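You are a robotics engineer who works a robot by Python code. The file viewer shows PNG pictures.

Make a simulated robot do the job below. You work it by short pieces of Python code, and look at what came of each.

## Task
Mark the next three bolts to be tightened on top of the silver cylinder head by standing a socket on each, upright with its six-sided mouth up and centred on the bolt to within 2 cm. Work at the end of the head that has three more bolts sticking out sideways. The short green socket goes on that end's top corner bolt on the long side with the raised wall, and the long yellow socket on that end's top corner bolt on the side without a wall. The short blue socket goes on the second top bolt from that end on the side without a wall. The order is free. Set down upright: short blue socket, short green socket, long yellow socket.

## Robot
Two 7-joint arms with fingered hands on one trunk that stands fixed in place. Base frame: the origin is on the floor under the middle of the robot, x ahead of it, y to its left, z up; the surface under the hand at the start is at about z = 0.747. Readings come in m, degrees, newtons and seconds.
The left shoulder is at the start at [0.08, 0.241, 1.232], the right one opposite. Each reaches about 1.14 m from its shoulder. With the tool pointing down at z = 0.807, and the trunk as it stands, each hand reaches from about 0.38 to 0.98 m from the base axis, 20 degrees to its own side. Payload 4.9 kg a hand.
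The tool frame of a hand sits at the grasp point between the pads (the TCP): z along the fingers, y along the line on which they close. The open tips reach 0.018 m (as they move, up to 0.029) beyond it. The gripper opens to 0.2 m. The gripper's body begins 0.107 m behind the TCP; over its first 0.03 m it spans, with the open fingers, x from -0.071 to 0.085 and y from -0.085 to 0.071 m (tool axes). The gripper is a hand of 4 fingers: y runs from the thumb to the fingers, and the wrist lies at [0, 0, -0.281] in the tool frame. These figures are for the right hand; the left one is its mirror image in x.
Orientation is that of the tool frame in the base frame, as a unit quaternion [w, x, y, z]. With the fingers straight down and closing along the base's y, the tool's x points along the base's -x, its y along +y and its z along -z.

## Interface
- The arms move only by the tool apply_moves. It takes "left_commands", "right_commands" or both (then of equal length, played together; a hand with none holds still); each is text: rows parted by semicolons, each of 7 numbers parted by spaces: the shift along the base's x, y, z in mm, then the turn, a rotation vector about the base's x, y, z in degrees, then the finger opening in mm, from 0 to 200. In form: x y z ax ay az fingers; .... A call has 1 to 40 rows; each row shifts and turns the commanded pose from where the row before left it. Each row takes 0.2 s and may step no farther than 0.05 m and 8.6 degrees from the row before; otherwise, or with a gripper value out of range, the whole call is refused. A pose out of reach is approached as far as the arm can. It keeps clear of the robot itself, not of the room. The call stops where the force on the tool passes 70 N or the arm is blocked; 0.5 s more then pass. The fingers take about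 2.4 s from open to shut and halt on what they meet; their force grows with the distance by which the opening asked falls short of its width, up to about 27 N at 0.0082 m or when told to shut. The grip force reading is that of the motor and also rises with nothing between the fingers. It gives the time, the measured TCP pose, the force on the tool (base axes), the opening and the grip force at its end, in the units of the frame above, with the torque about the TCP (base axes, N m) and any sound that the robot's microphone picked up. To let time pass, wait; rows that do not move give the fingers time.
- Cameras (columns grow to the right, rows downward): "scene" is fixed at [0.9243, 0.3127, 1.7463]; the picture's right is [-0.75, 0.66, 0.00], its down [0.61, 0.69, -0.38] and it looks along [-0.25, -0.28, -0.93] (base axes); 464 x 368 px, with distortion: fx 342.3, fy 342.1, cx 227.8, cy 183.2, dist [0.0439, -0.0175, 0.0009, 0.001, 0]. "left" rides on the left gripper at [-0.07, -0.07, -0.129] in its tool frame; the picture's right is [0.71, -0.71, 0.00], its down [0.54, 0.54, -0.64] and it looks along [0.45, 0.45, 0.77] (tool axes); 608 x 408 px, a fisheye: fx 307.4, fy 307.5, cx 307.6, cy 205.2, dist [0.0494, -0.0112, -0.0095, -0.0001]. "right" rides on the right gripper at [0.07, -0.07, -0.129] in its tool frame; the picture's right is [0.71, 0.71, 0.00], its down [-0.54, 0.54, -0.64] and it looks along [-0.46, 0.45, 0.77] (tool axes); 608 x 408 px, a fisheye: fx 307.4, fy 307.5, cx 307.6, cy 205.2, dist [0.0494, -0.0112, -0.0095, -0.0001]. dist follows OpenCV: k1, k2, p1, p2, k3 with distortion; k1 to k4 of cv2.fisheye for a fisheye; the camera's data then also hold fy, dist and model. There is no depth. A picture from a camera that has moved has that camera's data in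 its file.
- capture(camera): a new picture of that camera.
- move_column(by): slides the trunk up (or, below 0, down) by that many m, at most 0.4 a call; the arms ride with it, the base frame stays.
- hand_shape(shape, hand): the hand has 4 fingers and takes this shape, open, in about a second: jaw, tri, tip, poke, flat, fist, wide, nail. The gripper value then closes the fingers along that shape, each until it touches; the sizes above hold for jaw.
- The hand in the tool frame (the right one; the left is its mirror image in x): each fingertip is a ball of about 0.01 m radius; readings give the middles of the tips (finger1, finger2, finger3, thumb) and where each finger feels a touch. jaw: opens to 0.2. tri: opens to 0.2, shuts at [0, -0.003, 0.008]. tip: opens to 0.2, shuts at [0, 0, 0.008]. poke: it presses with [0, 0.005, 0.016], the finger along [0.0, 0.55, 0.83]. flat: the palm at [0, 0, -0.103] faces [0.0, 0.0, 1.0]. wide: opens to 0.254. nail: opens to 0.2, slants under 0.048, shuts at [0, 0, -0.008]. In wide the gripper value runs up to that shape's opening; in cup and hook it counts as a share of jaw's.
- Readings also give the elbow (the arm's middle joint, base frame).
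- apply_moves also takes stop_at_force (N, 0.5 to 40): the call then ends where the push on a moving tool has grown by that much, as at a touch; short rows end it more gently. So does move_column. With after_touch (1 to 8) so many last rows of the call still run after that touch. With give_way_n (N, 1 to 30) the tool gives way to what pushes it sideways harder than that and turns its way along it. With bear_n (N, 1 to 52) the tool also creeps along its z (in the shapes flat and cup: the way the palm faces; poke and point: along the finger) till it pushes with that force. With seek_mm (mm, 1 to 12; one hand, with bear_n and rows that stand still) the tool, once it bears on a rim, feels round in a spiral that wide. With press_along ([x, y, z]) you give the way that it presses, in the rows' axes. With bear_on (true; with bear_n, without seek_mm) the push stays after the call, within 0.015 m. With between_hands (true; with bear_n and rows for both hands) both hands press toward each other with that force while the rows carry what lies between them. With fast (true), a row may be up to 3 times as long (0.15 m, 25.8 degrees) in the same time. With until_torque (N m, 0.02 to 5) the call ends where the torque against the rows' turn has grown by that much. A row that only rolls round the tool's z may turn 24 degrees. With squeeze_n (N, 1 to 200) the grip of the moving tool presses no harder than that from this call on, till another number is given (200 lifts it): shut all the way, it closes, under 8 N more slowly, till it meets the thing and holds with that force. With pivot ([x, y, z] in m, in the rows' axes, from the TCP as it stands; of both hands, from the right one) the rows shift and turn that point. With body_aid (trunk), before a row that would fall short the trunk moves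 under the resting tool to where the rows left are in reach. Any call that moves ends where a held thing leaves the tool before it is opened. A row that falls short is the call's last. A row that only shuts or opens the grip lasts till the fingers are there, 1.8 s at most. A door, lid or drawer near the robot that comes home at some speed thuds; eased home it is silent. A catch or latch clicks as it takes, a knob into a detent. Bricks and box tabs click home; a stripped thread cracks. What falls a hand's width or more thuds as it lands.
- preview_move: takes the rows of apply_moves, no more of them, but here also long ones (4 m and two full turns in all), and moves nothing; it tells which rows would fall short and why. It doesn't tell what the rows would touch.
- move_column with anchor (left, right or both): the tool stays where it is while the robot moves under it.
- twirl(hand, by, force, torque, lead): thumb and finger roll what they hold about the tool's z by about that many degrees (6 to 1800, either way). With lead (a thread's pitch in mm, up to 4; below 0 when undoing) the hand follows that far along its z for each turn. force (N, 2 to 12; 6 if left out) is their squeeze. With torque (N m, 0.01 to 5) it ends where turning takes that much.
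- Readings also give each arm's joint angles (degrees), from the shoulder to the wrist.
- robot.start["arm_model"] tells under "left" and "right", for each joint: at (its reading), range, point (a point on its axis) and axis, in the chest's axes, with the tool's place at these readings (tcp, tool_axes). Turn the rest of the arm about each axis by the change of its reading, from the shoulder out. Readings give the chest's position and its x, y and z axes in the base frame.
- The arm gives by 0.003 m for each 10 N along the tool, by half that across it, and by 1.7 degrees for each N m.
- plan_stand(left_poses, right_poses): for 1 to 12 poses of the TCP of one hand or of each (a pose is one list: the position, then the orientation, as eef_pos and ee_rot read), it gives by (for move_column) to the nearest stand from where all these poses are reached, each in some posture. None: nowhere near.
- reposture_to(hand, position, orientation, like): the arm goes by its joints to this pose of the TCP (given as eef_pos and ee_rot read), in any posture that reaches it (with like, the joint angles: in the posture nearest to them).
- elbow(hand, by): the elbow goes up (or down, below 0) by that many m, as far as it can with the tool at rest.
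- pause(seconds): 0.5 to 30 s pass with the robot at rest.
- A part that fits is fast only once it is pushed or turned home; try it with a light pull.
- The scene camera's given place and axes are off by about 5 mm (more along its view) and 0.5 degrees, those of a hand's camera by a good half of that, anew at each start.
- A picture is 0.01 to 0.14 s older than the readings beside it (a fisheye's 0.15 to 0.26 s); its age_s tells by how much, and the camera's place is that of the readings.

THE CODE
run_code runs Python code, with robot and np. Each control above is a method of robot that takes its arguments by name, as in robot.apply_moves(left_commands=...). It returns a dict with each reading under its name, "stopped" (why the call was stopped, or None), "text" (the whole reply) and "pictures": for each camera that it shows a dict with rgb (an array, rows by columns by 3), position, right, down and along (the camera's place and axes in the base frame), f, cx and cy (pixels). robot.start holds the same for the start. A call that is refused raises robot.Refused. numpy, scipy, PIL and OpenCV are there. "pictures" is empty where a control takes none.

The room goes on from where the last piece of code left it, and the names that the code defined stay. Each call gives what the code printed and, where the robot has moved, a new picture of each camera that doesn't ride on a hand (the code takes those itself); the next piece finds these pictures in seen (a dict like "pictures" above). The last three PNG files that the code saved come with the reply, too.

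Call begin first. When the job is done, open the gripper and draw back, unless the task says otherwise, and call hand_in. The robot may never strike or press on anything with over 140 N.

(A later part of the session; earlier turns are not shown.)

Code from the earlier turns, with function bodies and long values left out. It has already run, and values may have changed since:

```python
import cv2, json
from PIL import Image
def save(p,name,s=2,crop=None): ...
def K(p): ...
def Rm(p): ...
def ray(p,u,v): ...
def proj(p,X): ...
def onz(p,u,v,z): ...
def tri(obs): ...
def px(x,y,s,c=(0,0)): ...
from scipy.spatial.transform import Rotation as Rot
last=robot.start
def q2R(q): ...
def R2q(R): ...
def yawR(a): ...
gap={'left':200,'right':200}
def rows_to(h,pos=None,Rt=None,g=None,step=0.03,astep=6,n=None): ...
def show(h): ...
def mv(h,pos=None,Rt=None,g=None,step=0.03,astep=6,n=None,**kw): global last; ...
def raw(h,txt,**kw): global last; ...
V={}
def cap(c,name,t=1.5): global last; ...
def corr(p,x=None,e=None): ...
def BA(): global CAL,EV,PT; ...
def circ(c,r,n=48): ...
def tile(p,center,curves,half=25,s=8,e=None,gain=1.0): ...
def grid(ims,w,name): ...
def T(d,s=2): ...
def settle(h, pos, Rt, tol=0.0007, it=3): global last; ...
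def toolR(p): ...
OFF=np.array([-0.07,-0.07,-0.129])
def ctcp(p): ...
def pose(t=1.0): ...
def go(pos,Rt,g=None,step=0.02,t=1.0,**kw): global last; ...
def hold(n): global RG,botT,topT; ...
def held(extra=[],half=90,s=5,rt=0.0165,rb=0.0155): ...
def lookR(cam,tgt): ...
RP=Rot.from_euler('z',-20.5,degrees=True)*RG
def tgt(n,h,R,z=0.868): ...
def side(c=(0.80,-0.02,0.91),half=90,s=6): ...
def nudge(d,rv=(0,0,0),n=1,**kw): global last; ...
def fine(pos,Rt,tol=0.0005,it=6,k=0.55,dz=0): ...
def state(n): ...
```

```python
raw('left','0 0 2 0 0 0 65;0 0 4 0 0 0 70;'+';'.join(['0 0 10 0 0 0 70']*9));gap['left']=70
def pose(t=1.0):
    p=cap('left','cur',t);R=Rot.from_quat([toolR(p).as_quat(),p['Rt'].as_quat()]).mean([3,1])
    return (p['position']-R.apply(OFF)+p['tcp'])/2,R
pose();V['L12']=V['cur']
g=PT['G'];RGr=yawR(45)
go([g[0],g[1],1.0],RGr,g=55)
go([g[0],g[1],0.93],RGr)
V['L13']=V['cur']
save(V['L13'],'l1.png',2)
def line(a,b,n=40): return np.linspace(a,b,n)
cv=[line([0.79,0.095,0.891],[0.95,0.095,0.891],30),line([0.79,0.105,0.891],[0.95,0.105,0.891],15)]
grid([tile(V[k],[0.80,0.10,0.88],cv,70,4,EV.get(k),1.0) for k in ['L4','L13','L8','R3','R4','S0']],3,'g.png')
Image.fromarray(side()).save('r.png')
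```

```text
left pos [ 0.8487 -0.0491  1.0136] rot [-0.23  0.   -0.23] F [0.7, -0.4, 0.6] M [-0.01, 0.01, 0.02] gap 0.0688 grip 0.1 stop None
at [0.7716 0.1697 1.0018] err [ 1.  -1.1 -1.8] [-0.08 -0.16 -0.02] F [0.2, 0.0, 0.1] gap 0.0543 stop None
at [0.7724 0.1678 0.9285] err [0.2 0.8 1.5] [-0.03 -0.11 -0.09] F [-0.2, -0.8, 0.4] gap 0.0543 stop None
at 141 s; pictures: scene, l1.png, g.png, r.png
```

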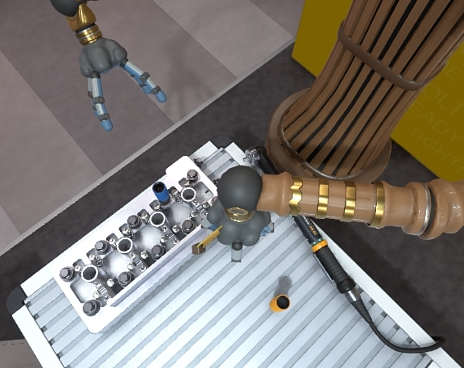

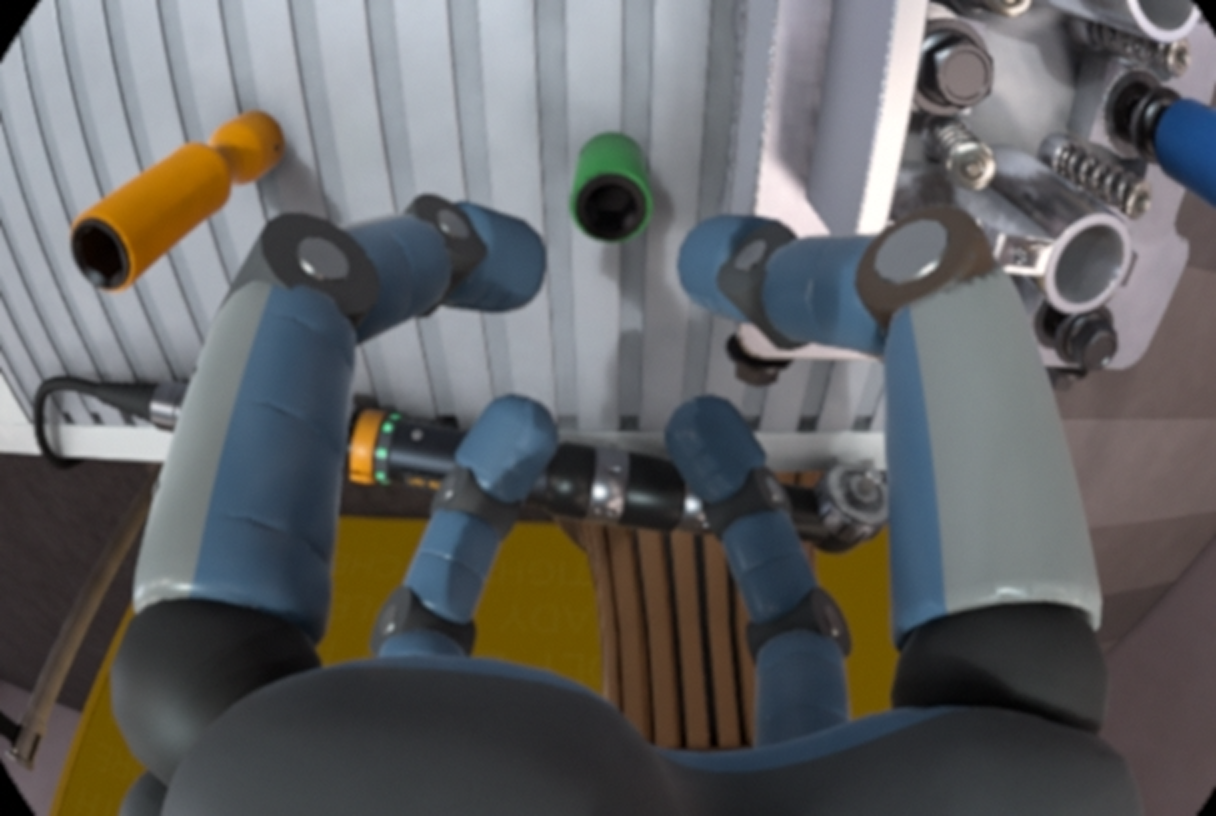

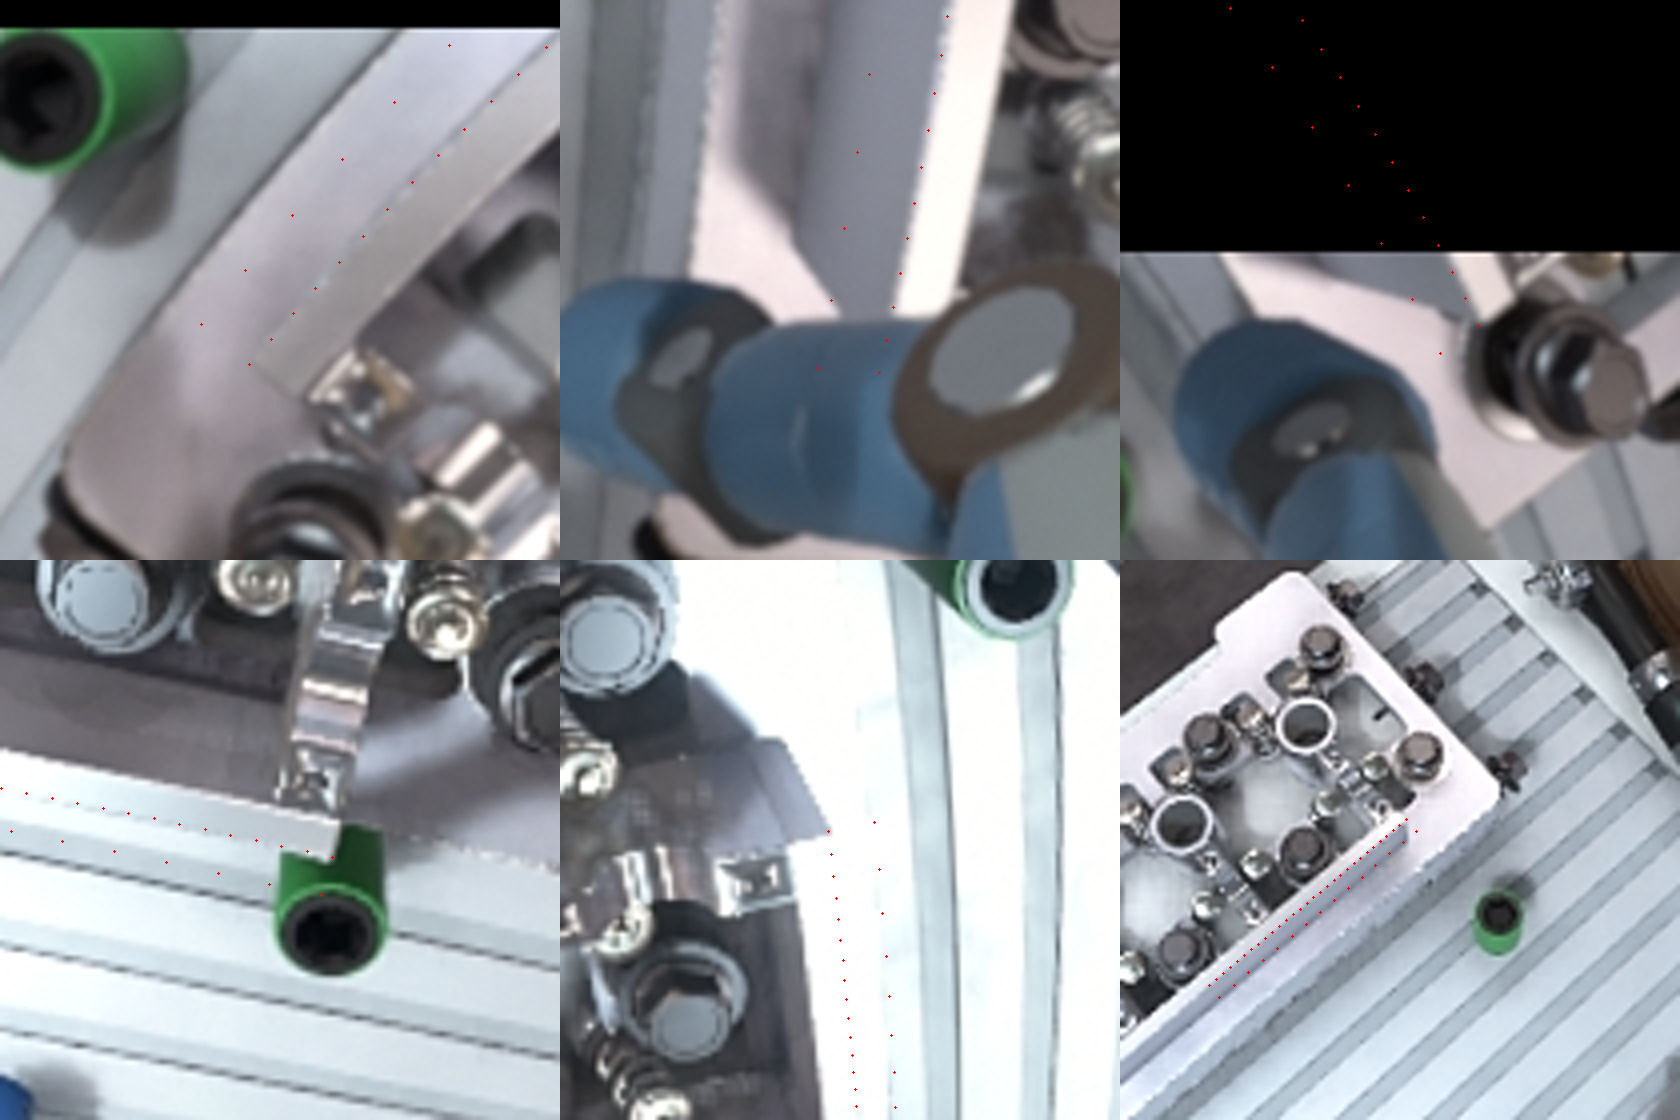

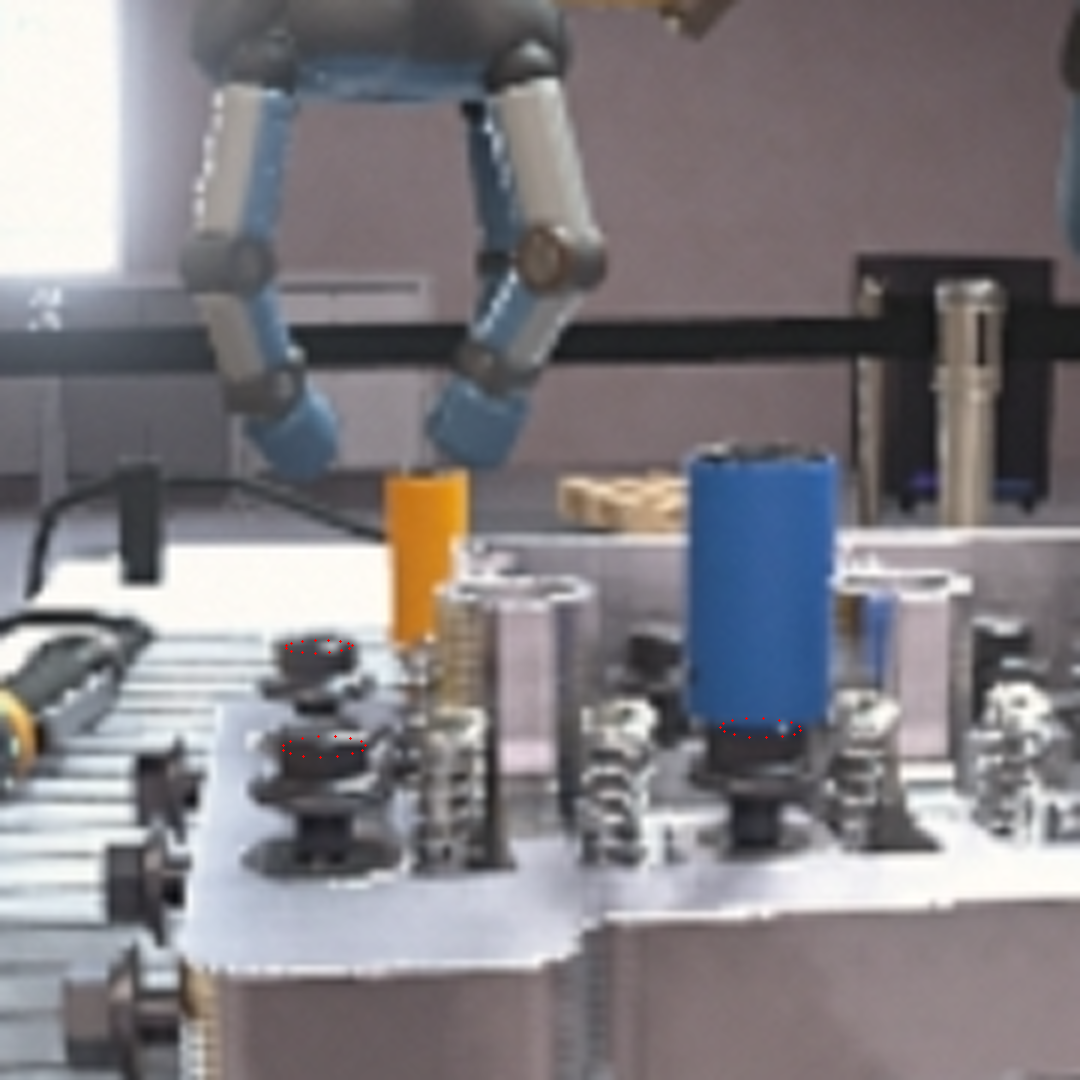

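```python
def Q(k): return corr(V[k],None,EV.get(k))
for z in [0.825,0.83,0.835,0.84,0.845]:
    print(z,[onz(Q(k),*px(*uv,2),z).round(4) for k,uv in [('L13',(768,100)),('L4',(385,162)),('R3',(660,312)),('L2',(400,326)),('R2',(800,239))]])
q=corr(V['side'])
pp,_=pose(0.5)
for uv in [(182,262),(605,260),(222,395),(530,385),(300,478),(480,468)]:
    u0,v0=proj(q,(0.80,-0.02,0.91))[0];x0,y0=int(round(u0))-90,int(round(v0))-90
    o,d=ray(q,*px(1079-uv[0],1079-uv[1],6,(x0,y0)))
    yy=0.112 if uv[1]<300 else 0.125
    print(uv,(o+d*(yy-o[1])/d[1]-pp).round(4))
```

```text
0.825 [array([0.8243, 0.1108, 0.825 ]), array([0.746 , 0.1169, 0.825 ]), array([0.7495, 0.1236, 0.825 ]), array([0.7553, 0.1276, 0.825 ]), array([0.754 , 0.1235, 0.825 ])]
0.83 [array([0.8253, 0.112 , 0.83  ]), array([0.7484, 0.1165, 0.83  ]), array([0.7507, 0.1209, 0.83  ]), array([0.756 , 0.1239, 0.83  ]), array([0.7536, 0.1208, 0.83  ])]
0.835 [array([0.8263, 0.1132, 0.835 ]), array([0.7508, 0.1161, 0.835 ]), array([0.7519, 0.1181, 0.835 ]), array([0.7567, 0.1201, 0.835 ]), array([0.7532, 0.1181, 0.835 ])]
0.84 [array([0.8273, 0.1144, 0.84  ]), array([0.7532, 0.1158, 0.84  ]), array([0.7531, 0.1154, 0.84  ]), array([0.7574, 0.1164, 0.84  ]), array([0.7529, 0.1154, 0.84  ])]
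0.845 [array([0.8283, 0.1156, 0.845 ]), array([0.7556, 0.1154, 0.845 ]), array([0.7543, 0.1127, 0.845 ]), array([0.7581, 0.1127, 0.845 ]), array([0.7525, 0.1127, 0.845 ])]
(182, 262) [-0.0646 -0.0557  0.0496]
(605, 260) [ 0.0662 -0.0557  0.0495]
(222, 395) [-0.0535 -0.0427  0.0077]
(530, 385) [ 0.0443 -0.0427  0.0097]
(300, 478) [-0.0292 -0.0427 -0.0191]
(480, 468) [ 0.0283 -0.0427 -0.0168]
at 141 s; pictures: scene
```

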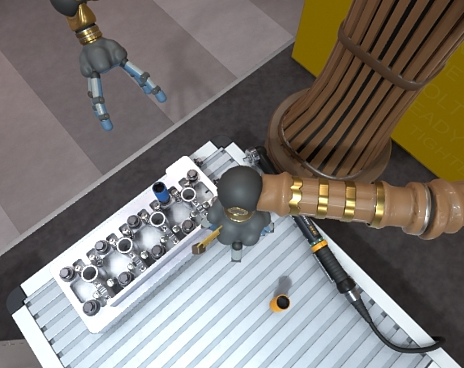

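```python
RT=Rot.from_euler('x',-18,degrees=True)*yawR(45)
gt=np.array([g[0],g[1],0.795])-RT.apply([0,0,0.007]);print(gt)
go(gt+[0,0.002,0.12],RT,g=49)
print(nudge([0,0,-0.07],n=7,stop_at_force=3))
pp,R=pose();print(pp-gt)
V['L14']=V['cur']
save(V['cur'],'l1.png',2)
grid([tile(V['cur'],PT['G'],[circ(PT['G'],0.0165),circ(np.r_[PT['G'][:2],0.747],0.0155),line([0.73,0.1155,0.84],[0.86,0.1155,0.84])],70,6,None,1.8)],1,'g.png')
```

```text
[0.7726 0.1707 0.8017]
at [0.773  0.1739 0.9209] err [-0.4 -1.2  0.8] [ 0.06 -0.19 -0.12] F [0.0, 0.1, 0.5] gap 0.0499 stop None
None
[0.001  0.0012 0.0504]
at 149 s; pictures: scene, l1.png, g.png
```

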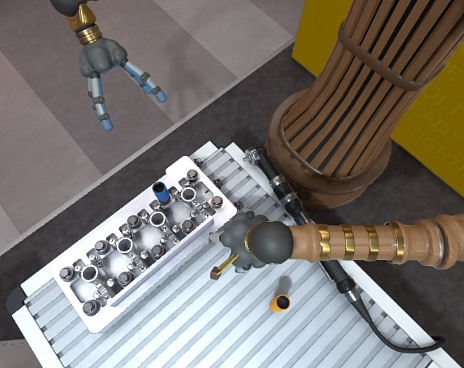

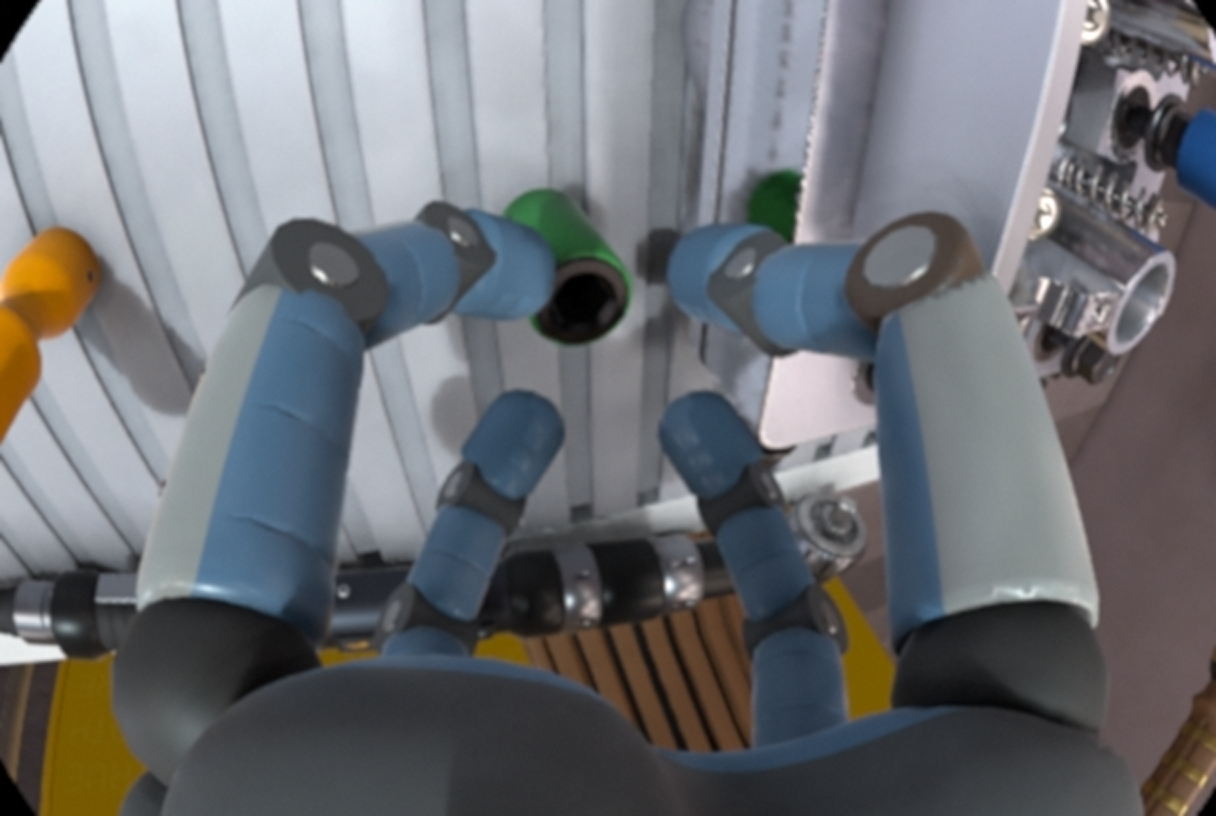

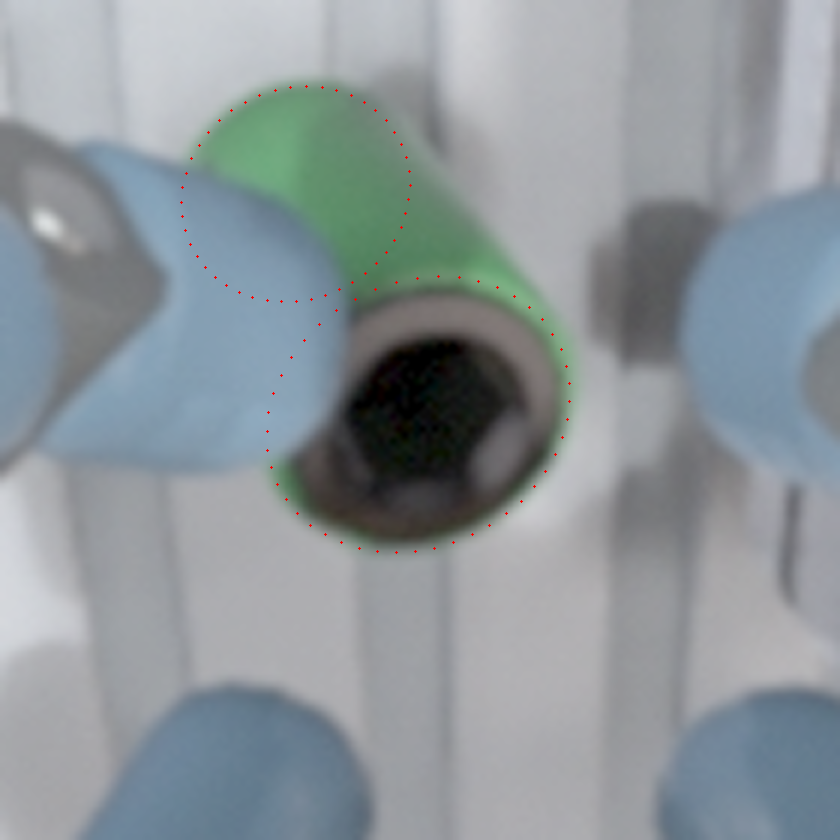

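```python
print(nudge([-0.0005,-0.0005,-0.025],n=6,stop_at_force=3))
pp,R=pose();print(pp-gt,last['left_mean force'])
print(nudge([0,0,-0.025],n=8,stop_at_force=3))
pp,R=pose();print(pp-gt,last['left_mean force'],last.get('left_touch'))
save(V['cur'],'l1.png',2)
grid([tile(V['cur'],PT['G'],[circ(PT['G'],0.0165),circ(np.r_[PT['G'][:2],0.747],0.0155)],90,5,None,1.8)],1,'g.png')
```

```text
None
[0.0002 0.0012 0.0243] [-0.16, 0.0, -0.11]
None
[0.0001 0.0013 0.0002] [0.26, -0.14, 0.0] None
at 154 s; pictures: scene, l1.png, g.png
```

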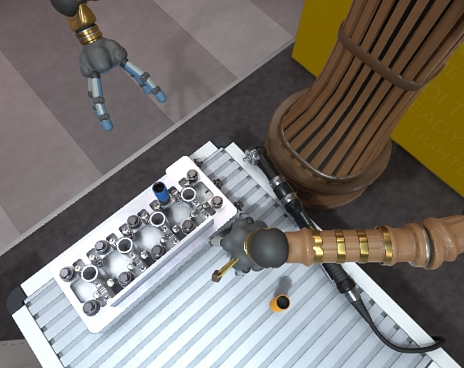

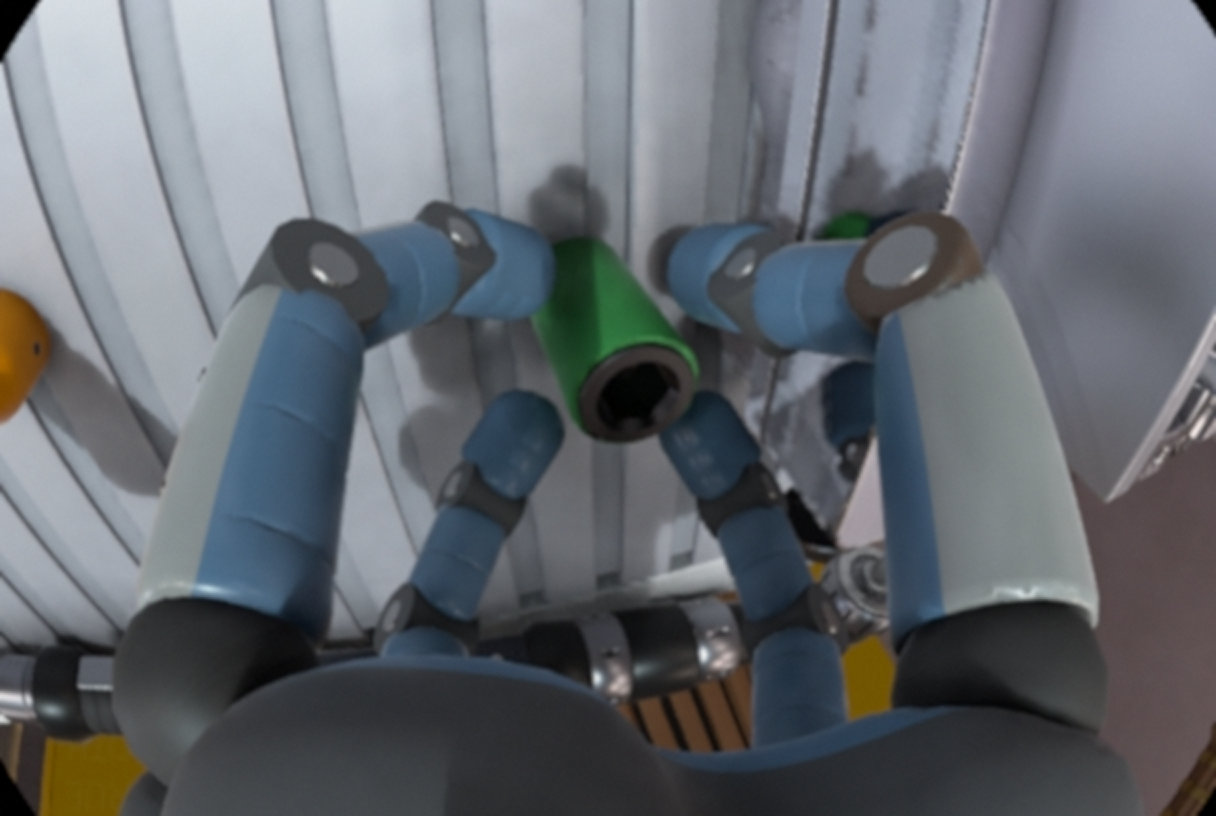

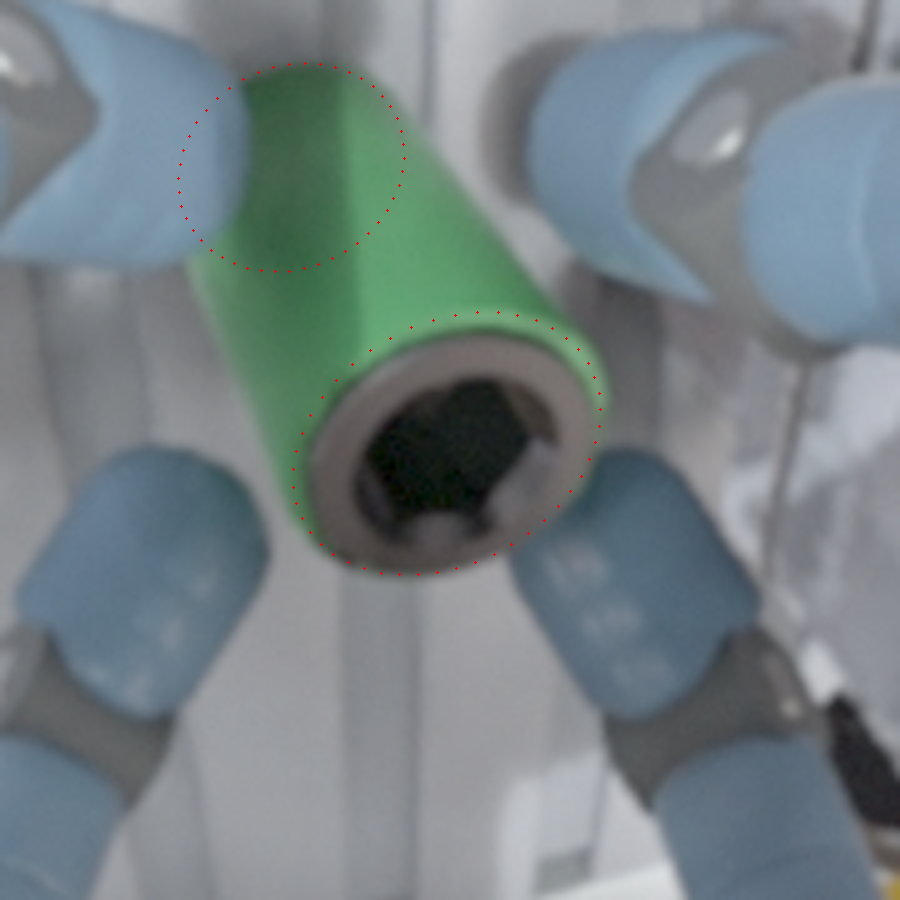

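```python
nudge([0,-0.001,0])
raw('left',';'.join('0 0 0 0 0 0 %d'%g for g in [44,41,38,35,32,29,26,22,0]),squeeze_n=10)
gap['left']=0
gp,gR=pose();hold('G');print(last.get('left_touch'),last['left_mean force'])
a=held()
print(nudge([0,0.003,0.012],n=3,stop_at_force=6))
pose();print(last.get('left_touch'),last['left_mean force'])
grid([a,held()],2,'g.png')
```

```text
left pos [0.7754 0.1725 0.8001] rot [-17.     7.2   44.86] F [1.2, 0.0, 0.8] M [0.03, -0.02, 0.0] gap 0.0422 grip 10.2 stop None
[ 0.0056 -0.0027 -0.0079] [-0.0083  0.0109  0.0518]
[[-0.0172, -0.0008, 0.0068], [-0.0007, 0.0164, 0.0049], [0.0188, -0.0008, 0.0051], [0.0, -0.0189, 0.0039]] [0.46, 0.21, -0.15]
None
[[-0.0175, -0.0012, 0.0069], [-0.0005, 0.0168, 0.0066], [0.0189, -0.0014, 0.005], [0.0001, -0.0192, 0.004]] [0.0, -0.15, -1.65]
at 161 s; pictures: scene, g.png
```

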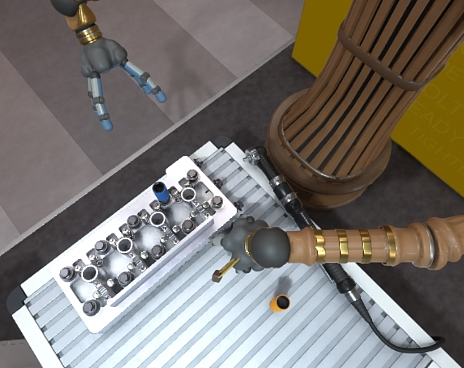

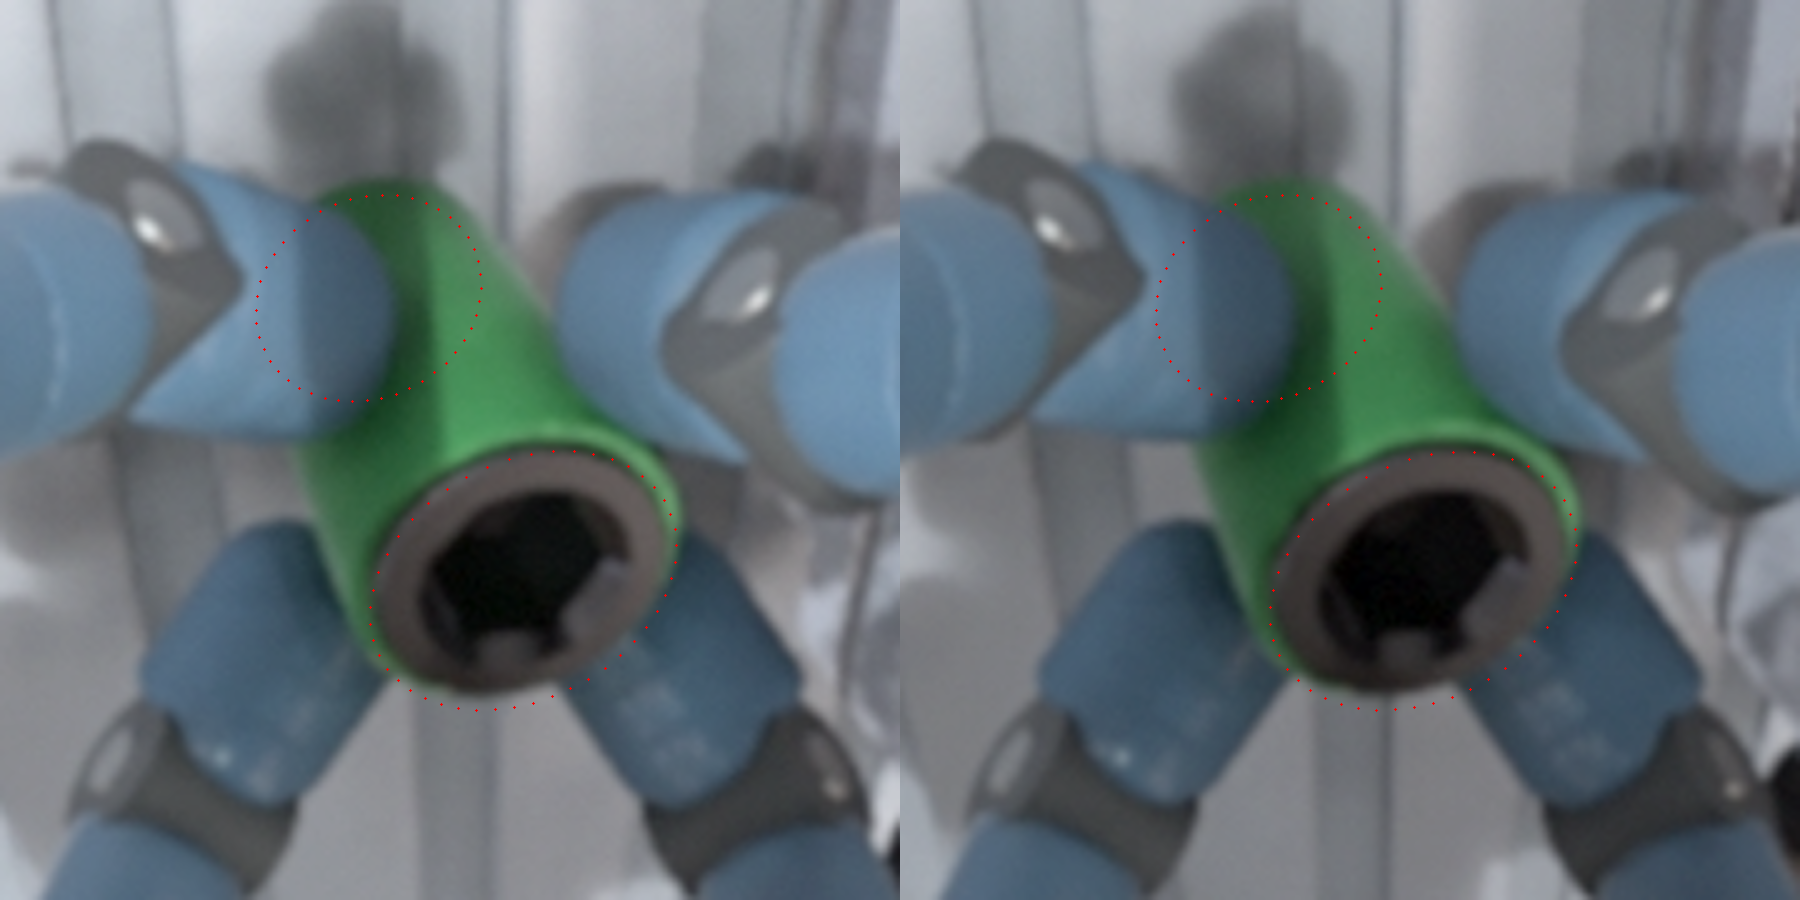

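```python
print(nudge([0,0.029,0],n=5,stop_at_force=6))
pose();print(last['left_mean force'])
print(nudge([0,0,-0.016],n=20,stop_at_force=2.5))
state('G')
a=held();grid([a],1,'g.png')
```

```text
None
[0.02, -0.27, -1.95]
stopped in row 19 (left hand): the force on the tool changed by as much as was asked; the commanded pose now lies on the row's line, as far along as the tool got
bottom-bolt mm [ -2.   31.4 -63.5] z 0.7463 tilt [-0.03 -0.05] F [0.09, 0.14, -0.5] M [0.03, -0.01, -0.01] gap 0.0419 10.0
at 169 s; pictures: scene, g.png
```

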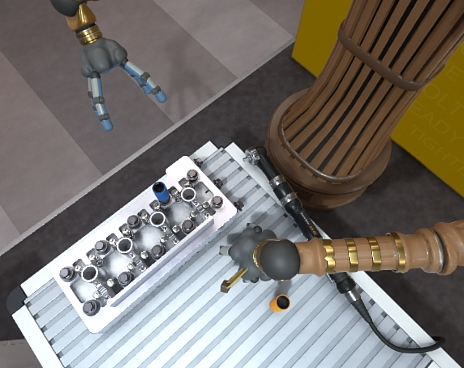

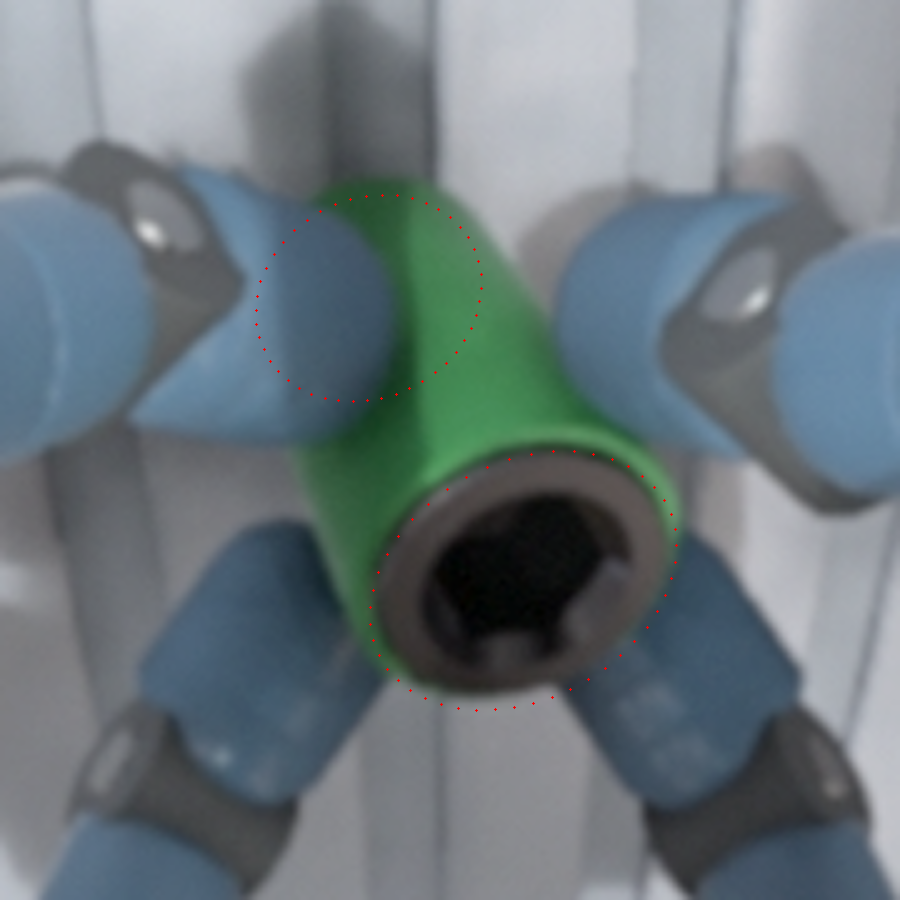

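```python
raw('left','0 0 0 0 0 0 0;0 0 0 0 0 0 0;0 0 0 0 0 0 0',squeeze_n=5)
raw('left',';'.join('0 0 0 0 0 0 %g'%g for g in [28,31.5,35,38.5,42,46,50,55,60]))
gap['left']=60
nudge([0,0,0.065],n=7)
G0=PT['G'].copy()
PT['G']=np.array([0.7715,0.200,0.8098]);g=PT['G']
go([g[0],g[1],0.86],RGr,g=55)
from scipy.spatial import ConvexHull
def mask(rgb,col):
    h=cv2.cvtColor(rgb,cv2.COLOR_RGB2HSV)
    lo,hi={'G':((45,90,25),(85,255,255)),'Y':((10,150,60),(28,255,255))}[col]
    return cv2.inRange(h,lo,hi)
V['L15']=V['cur']
grid([tile(V['cur'],PT['G'],[circ(PT['G'],0.0165),circ(np.r_[PT['G'][:2],0.747],0.0155),PT['G']],60,8,None,1.8)],1,'g.png')
print(proj(corr(V['cur']),PT['G']))
```

```text
left pos [0.7737 0.2034 0.7998] rot [-17.     7.2   44.86] F [-0.3, 0.2, -0.5] M [0.06, 0.01, -0.02] gap 0.0427 grip 4.8 stop None
left pos [0.7739 0.2036 0.8002] rot [-17.     7.32  44.75] F [1.3, -0.4, -0.4] M [-0.02, 0.0, 0.02] gap 0.0595 grip 0.1 stop None
at [0.7718 0.1999 0.8605] err [-0.3  0.1 -0.5] [ 0.05  0.19 -0.27] F [0.1, -0.9, 0.2] gap 0.0561 stop None
[[305.4242 142.8805]]
at 177 s; pictures: scene, g.png
```

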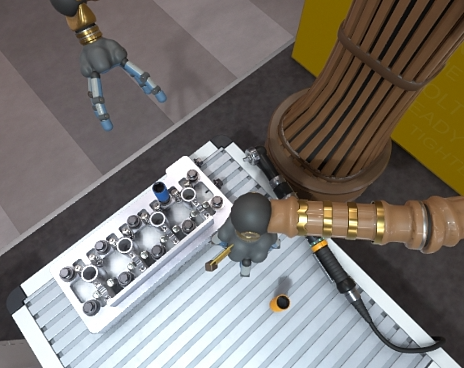

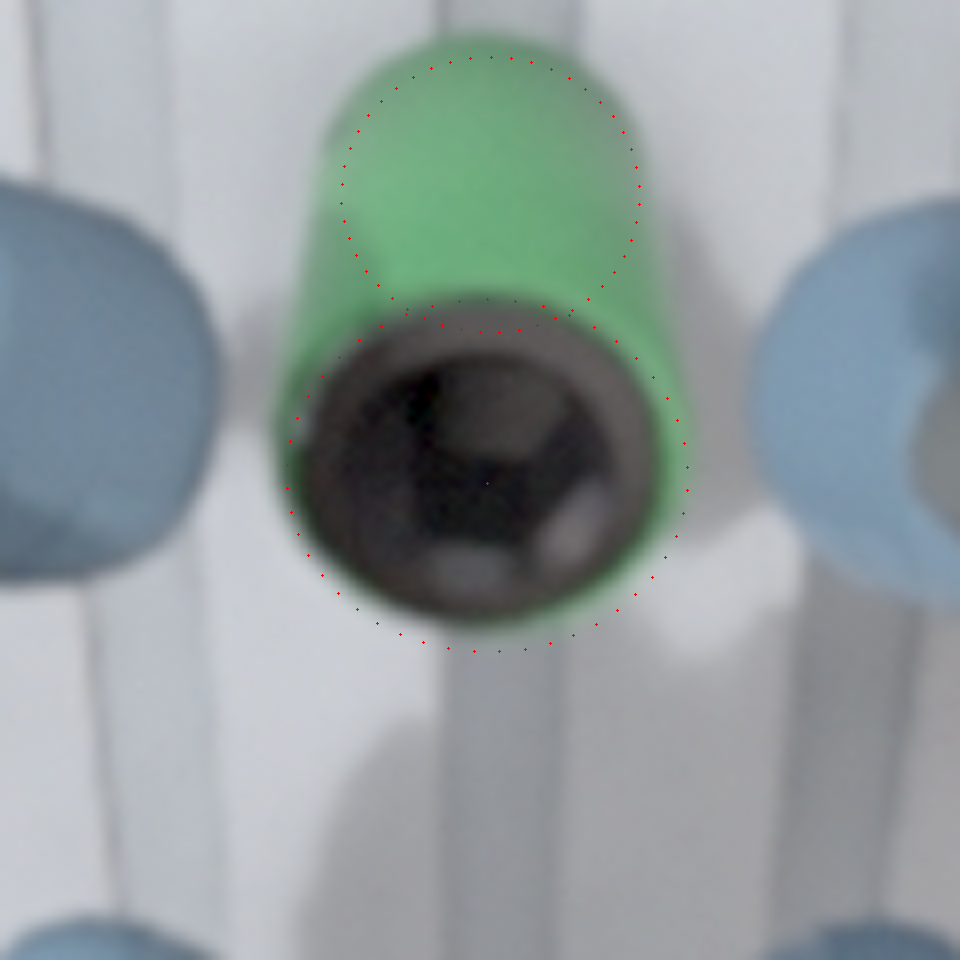

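```python
PT['G']=onz(corr(V['L15']),*px(481,463,8,(245,83)),0.8095);g=PT['G'];print(g)
go([g[0],g[1],0.83],RGr,stop_at_force=4)
pp,R=pose()
print(nudge([0.6*(g[0]-pp[0]),0.6*(g[1]-pp[1]),0.799-pp[2]],n=6,stop_at_force=3))
pp,R=pose();print(pp-g,np.degrees((R*RGr.inv()).as_rotvec()),last['left_mean force'])
grid([tile(V['cur'],PT['G'],[circ(PT['G'],0.0165),circ(np.r_[PT['G'][:2],0.747],0.0155)],90,5,None,1.3)],1,'g.png')
```

```text
[0.7732 0.2005 0.8095]
at [0.7727 0.2004 0.8285] err [0.5 0.1 1.5] [-0.07  0.07  0.21] F [-0.2, -0.7, 0.4] gap 0.0561 stop None
None
[ 0.0007 -0.0003 -0.0099] [ 0.0148 -0.0947 -0.1992] [0.06, -0.13, -0.3]
at 184 s; pictures: scene, g.png
```

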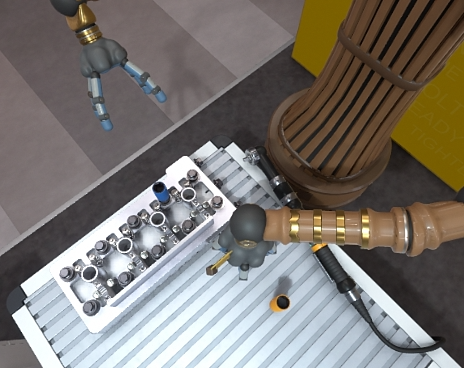

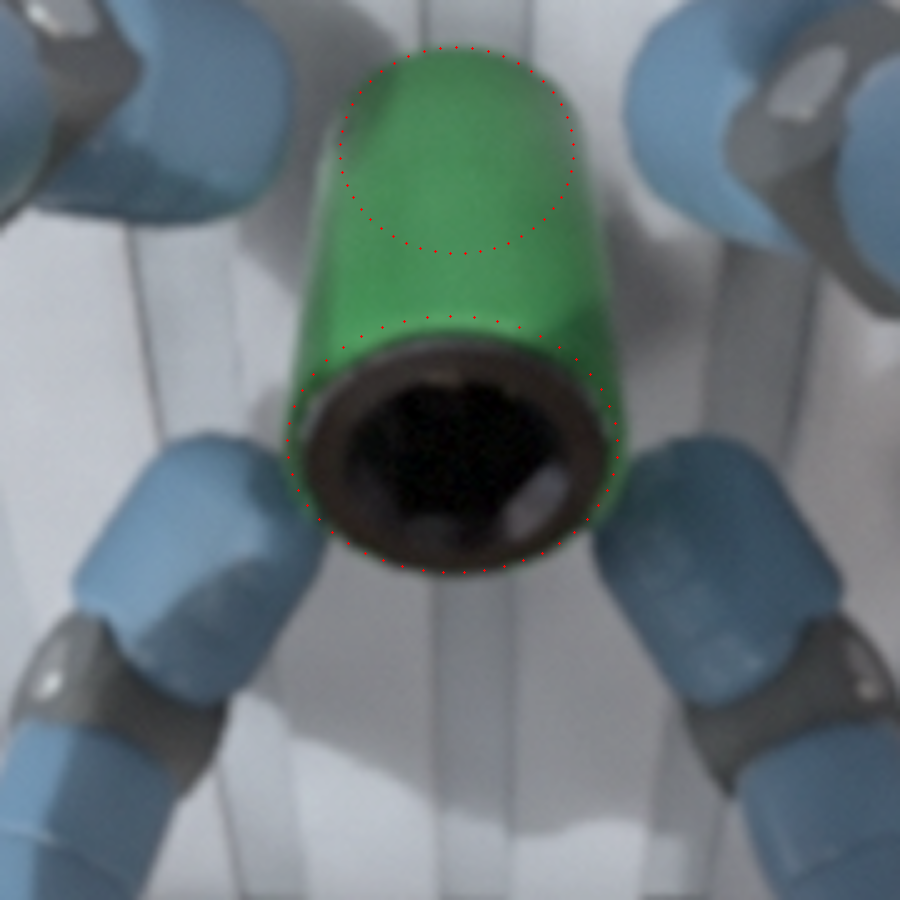

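```python
ps=[pose(0.5)[0]]
raw('left',';'.join('0 0 0 0 0 0 %d'%g for g in [50,45,41,38,35,32,29,26,22,0]),squeeze_n=12)
gap['left']=0
gp,gR=pose();gp=(gp+ps[0])/2;hold('G');print(last.get('left_touch'),last['left_mean force'])
a=held()
raw('left',';'.join(['0 0 5 0 0 0 0']*4+['0 0 10 0 0 0 0']*3+['0 0 15 0 0 0 0']*9))
pose();grid([a,held()],2,'g.png');print(last['left_mean force'],last['left_touch'])
```

```text
left pos [0.7744 0.2007 0.7999] rot [ 0.   -0.12 44.77] F [0.5, 0.7, -0.1] M [0.03, 0.03, 0.01] gap 0.0414 grip 12.1 stop None
[ 0.0003  0.0006 -0.0099] [0.0004 0.0007 0.0526]
[[-0.0175, -0.0006, 0.0057], [0.0, 0.0171, 0.0046], [0.0182, -0.0007, 0.0051], [0.0002, -0.0178, 0.0054]] [-0.36, 0.23, -0.14]
left pos [0.7727 0.1978 0.9854] rot [ 0.12 -0.12 44.77] F [0.3, 0.1, -1.0] M [0.05, -0.01, 0.0] gap 0.0413 grip 12.3 stop None
[0.02, 0.09, -1.89] [[-0.0173, -0.0019, 0.0062], [-0.0002, 0.0172, 0.0061], [0.0175, 0.0002, 0.0056], [0.0008, -0.0183, 0.0047]]
at 193 s; pictures: scene, g.png
```

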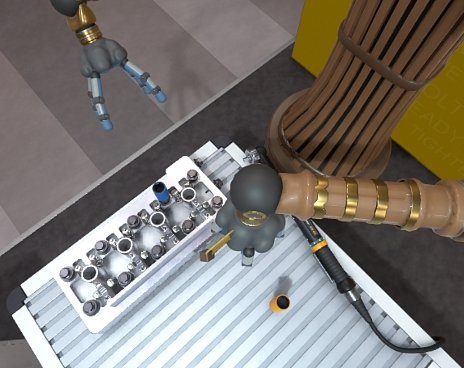

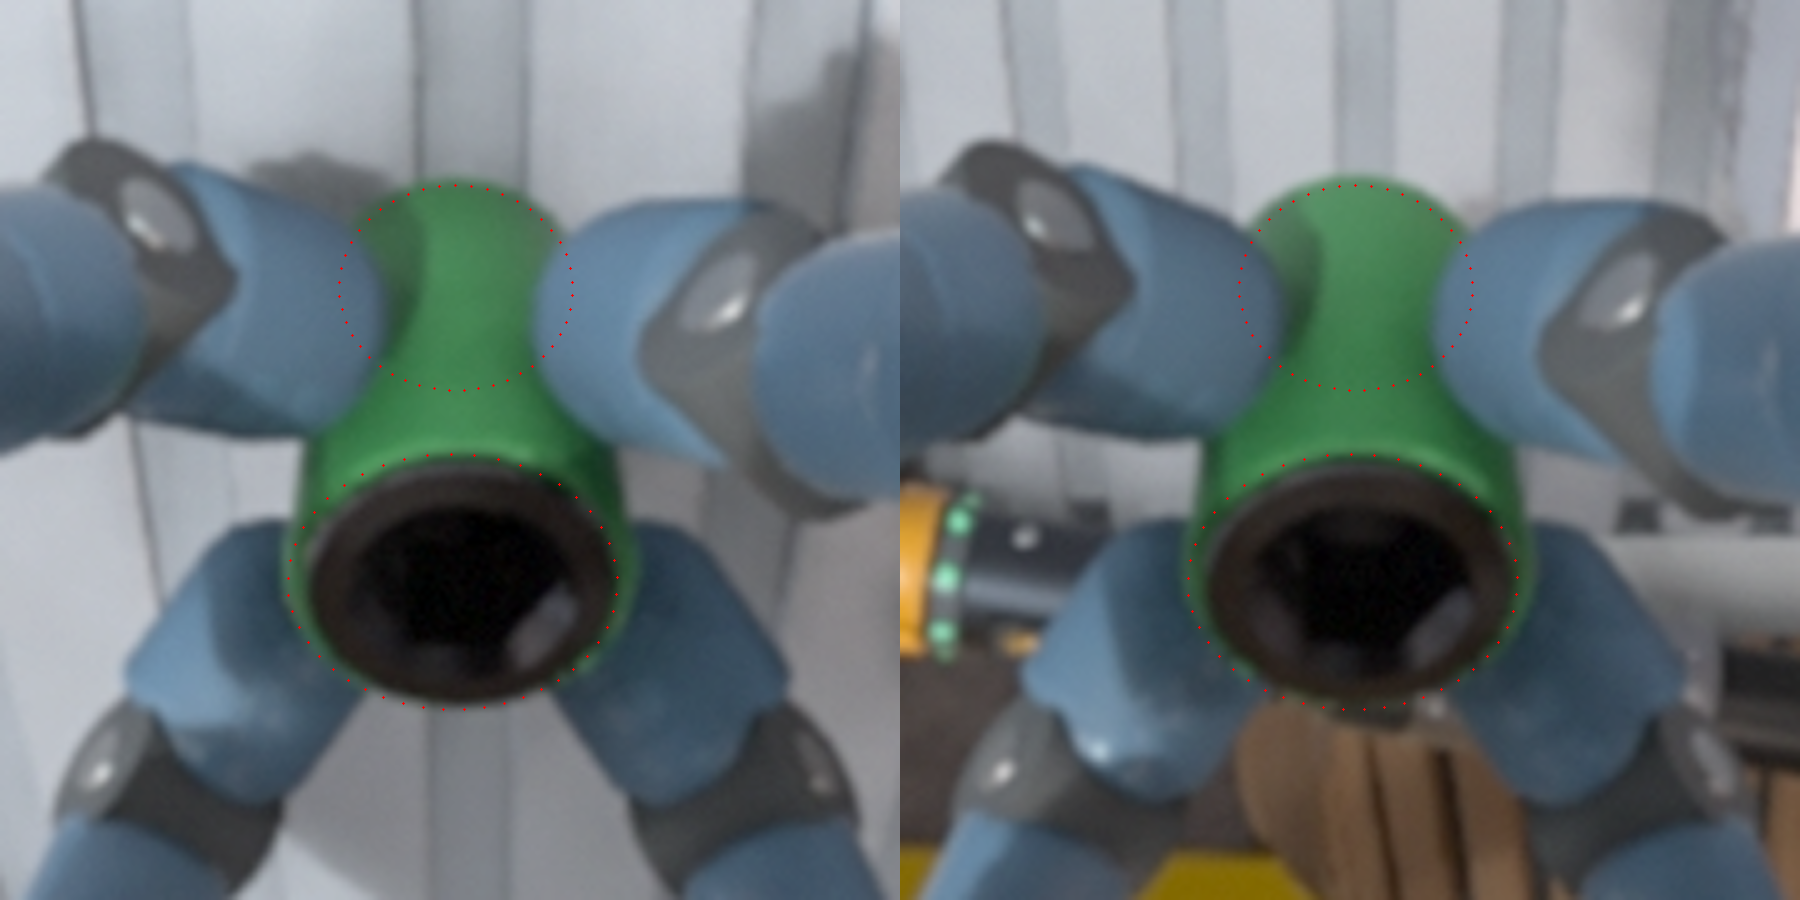

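```python
topT[:2]=0;botT[:2]=0
RP=RG
go(tgt('B',0.06,RP),RP,step=0.015)
pp,R=pose();d=tgt('B',0.008,RP)-pp
print(nudge([0.5*d[0],0.5*d[1],d[2]],n=10,stop_at_force=4))
state('B');state('B')
Image.fromarray(held([circ(PT['B'],0.0095),PT['B']],110,4)).save('g.png')
Image.fromarray(side(PT['B']+[0,0,0.02],40,11)).save('r.png')
```

```text
at [0.7476 0.0594 0.9788] err [-0.3 -1.5  1.8] [-0.01 -0.04  0.08] F [0.1, -0.2, -1.5] gap 0.0413 stop None
None
bottom-bolt mm [ 1.4 -1.6  8.2] z 0.8766 tilt [-0.11 -0.03] F [-0.23, -0.16, -2.02] M [0.01, 0.01, -0.02] gap 0.0413 11.7
bottom-bolt mm [ 1.4 -1.6  8.2] z 0.8766 tilt [-0.11 -0.03] F [0.05, -0.18, -1.94] M [-0.01, 0.03, -0.02] gap 0.0413 11.9
at 203 s; pictures: scene, g.png, r.png
```

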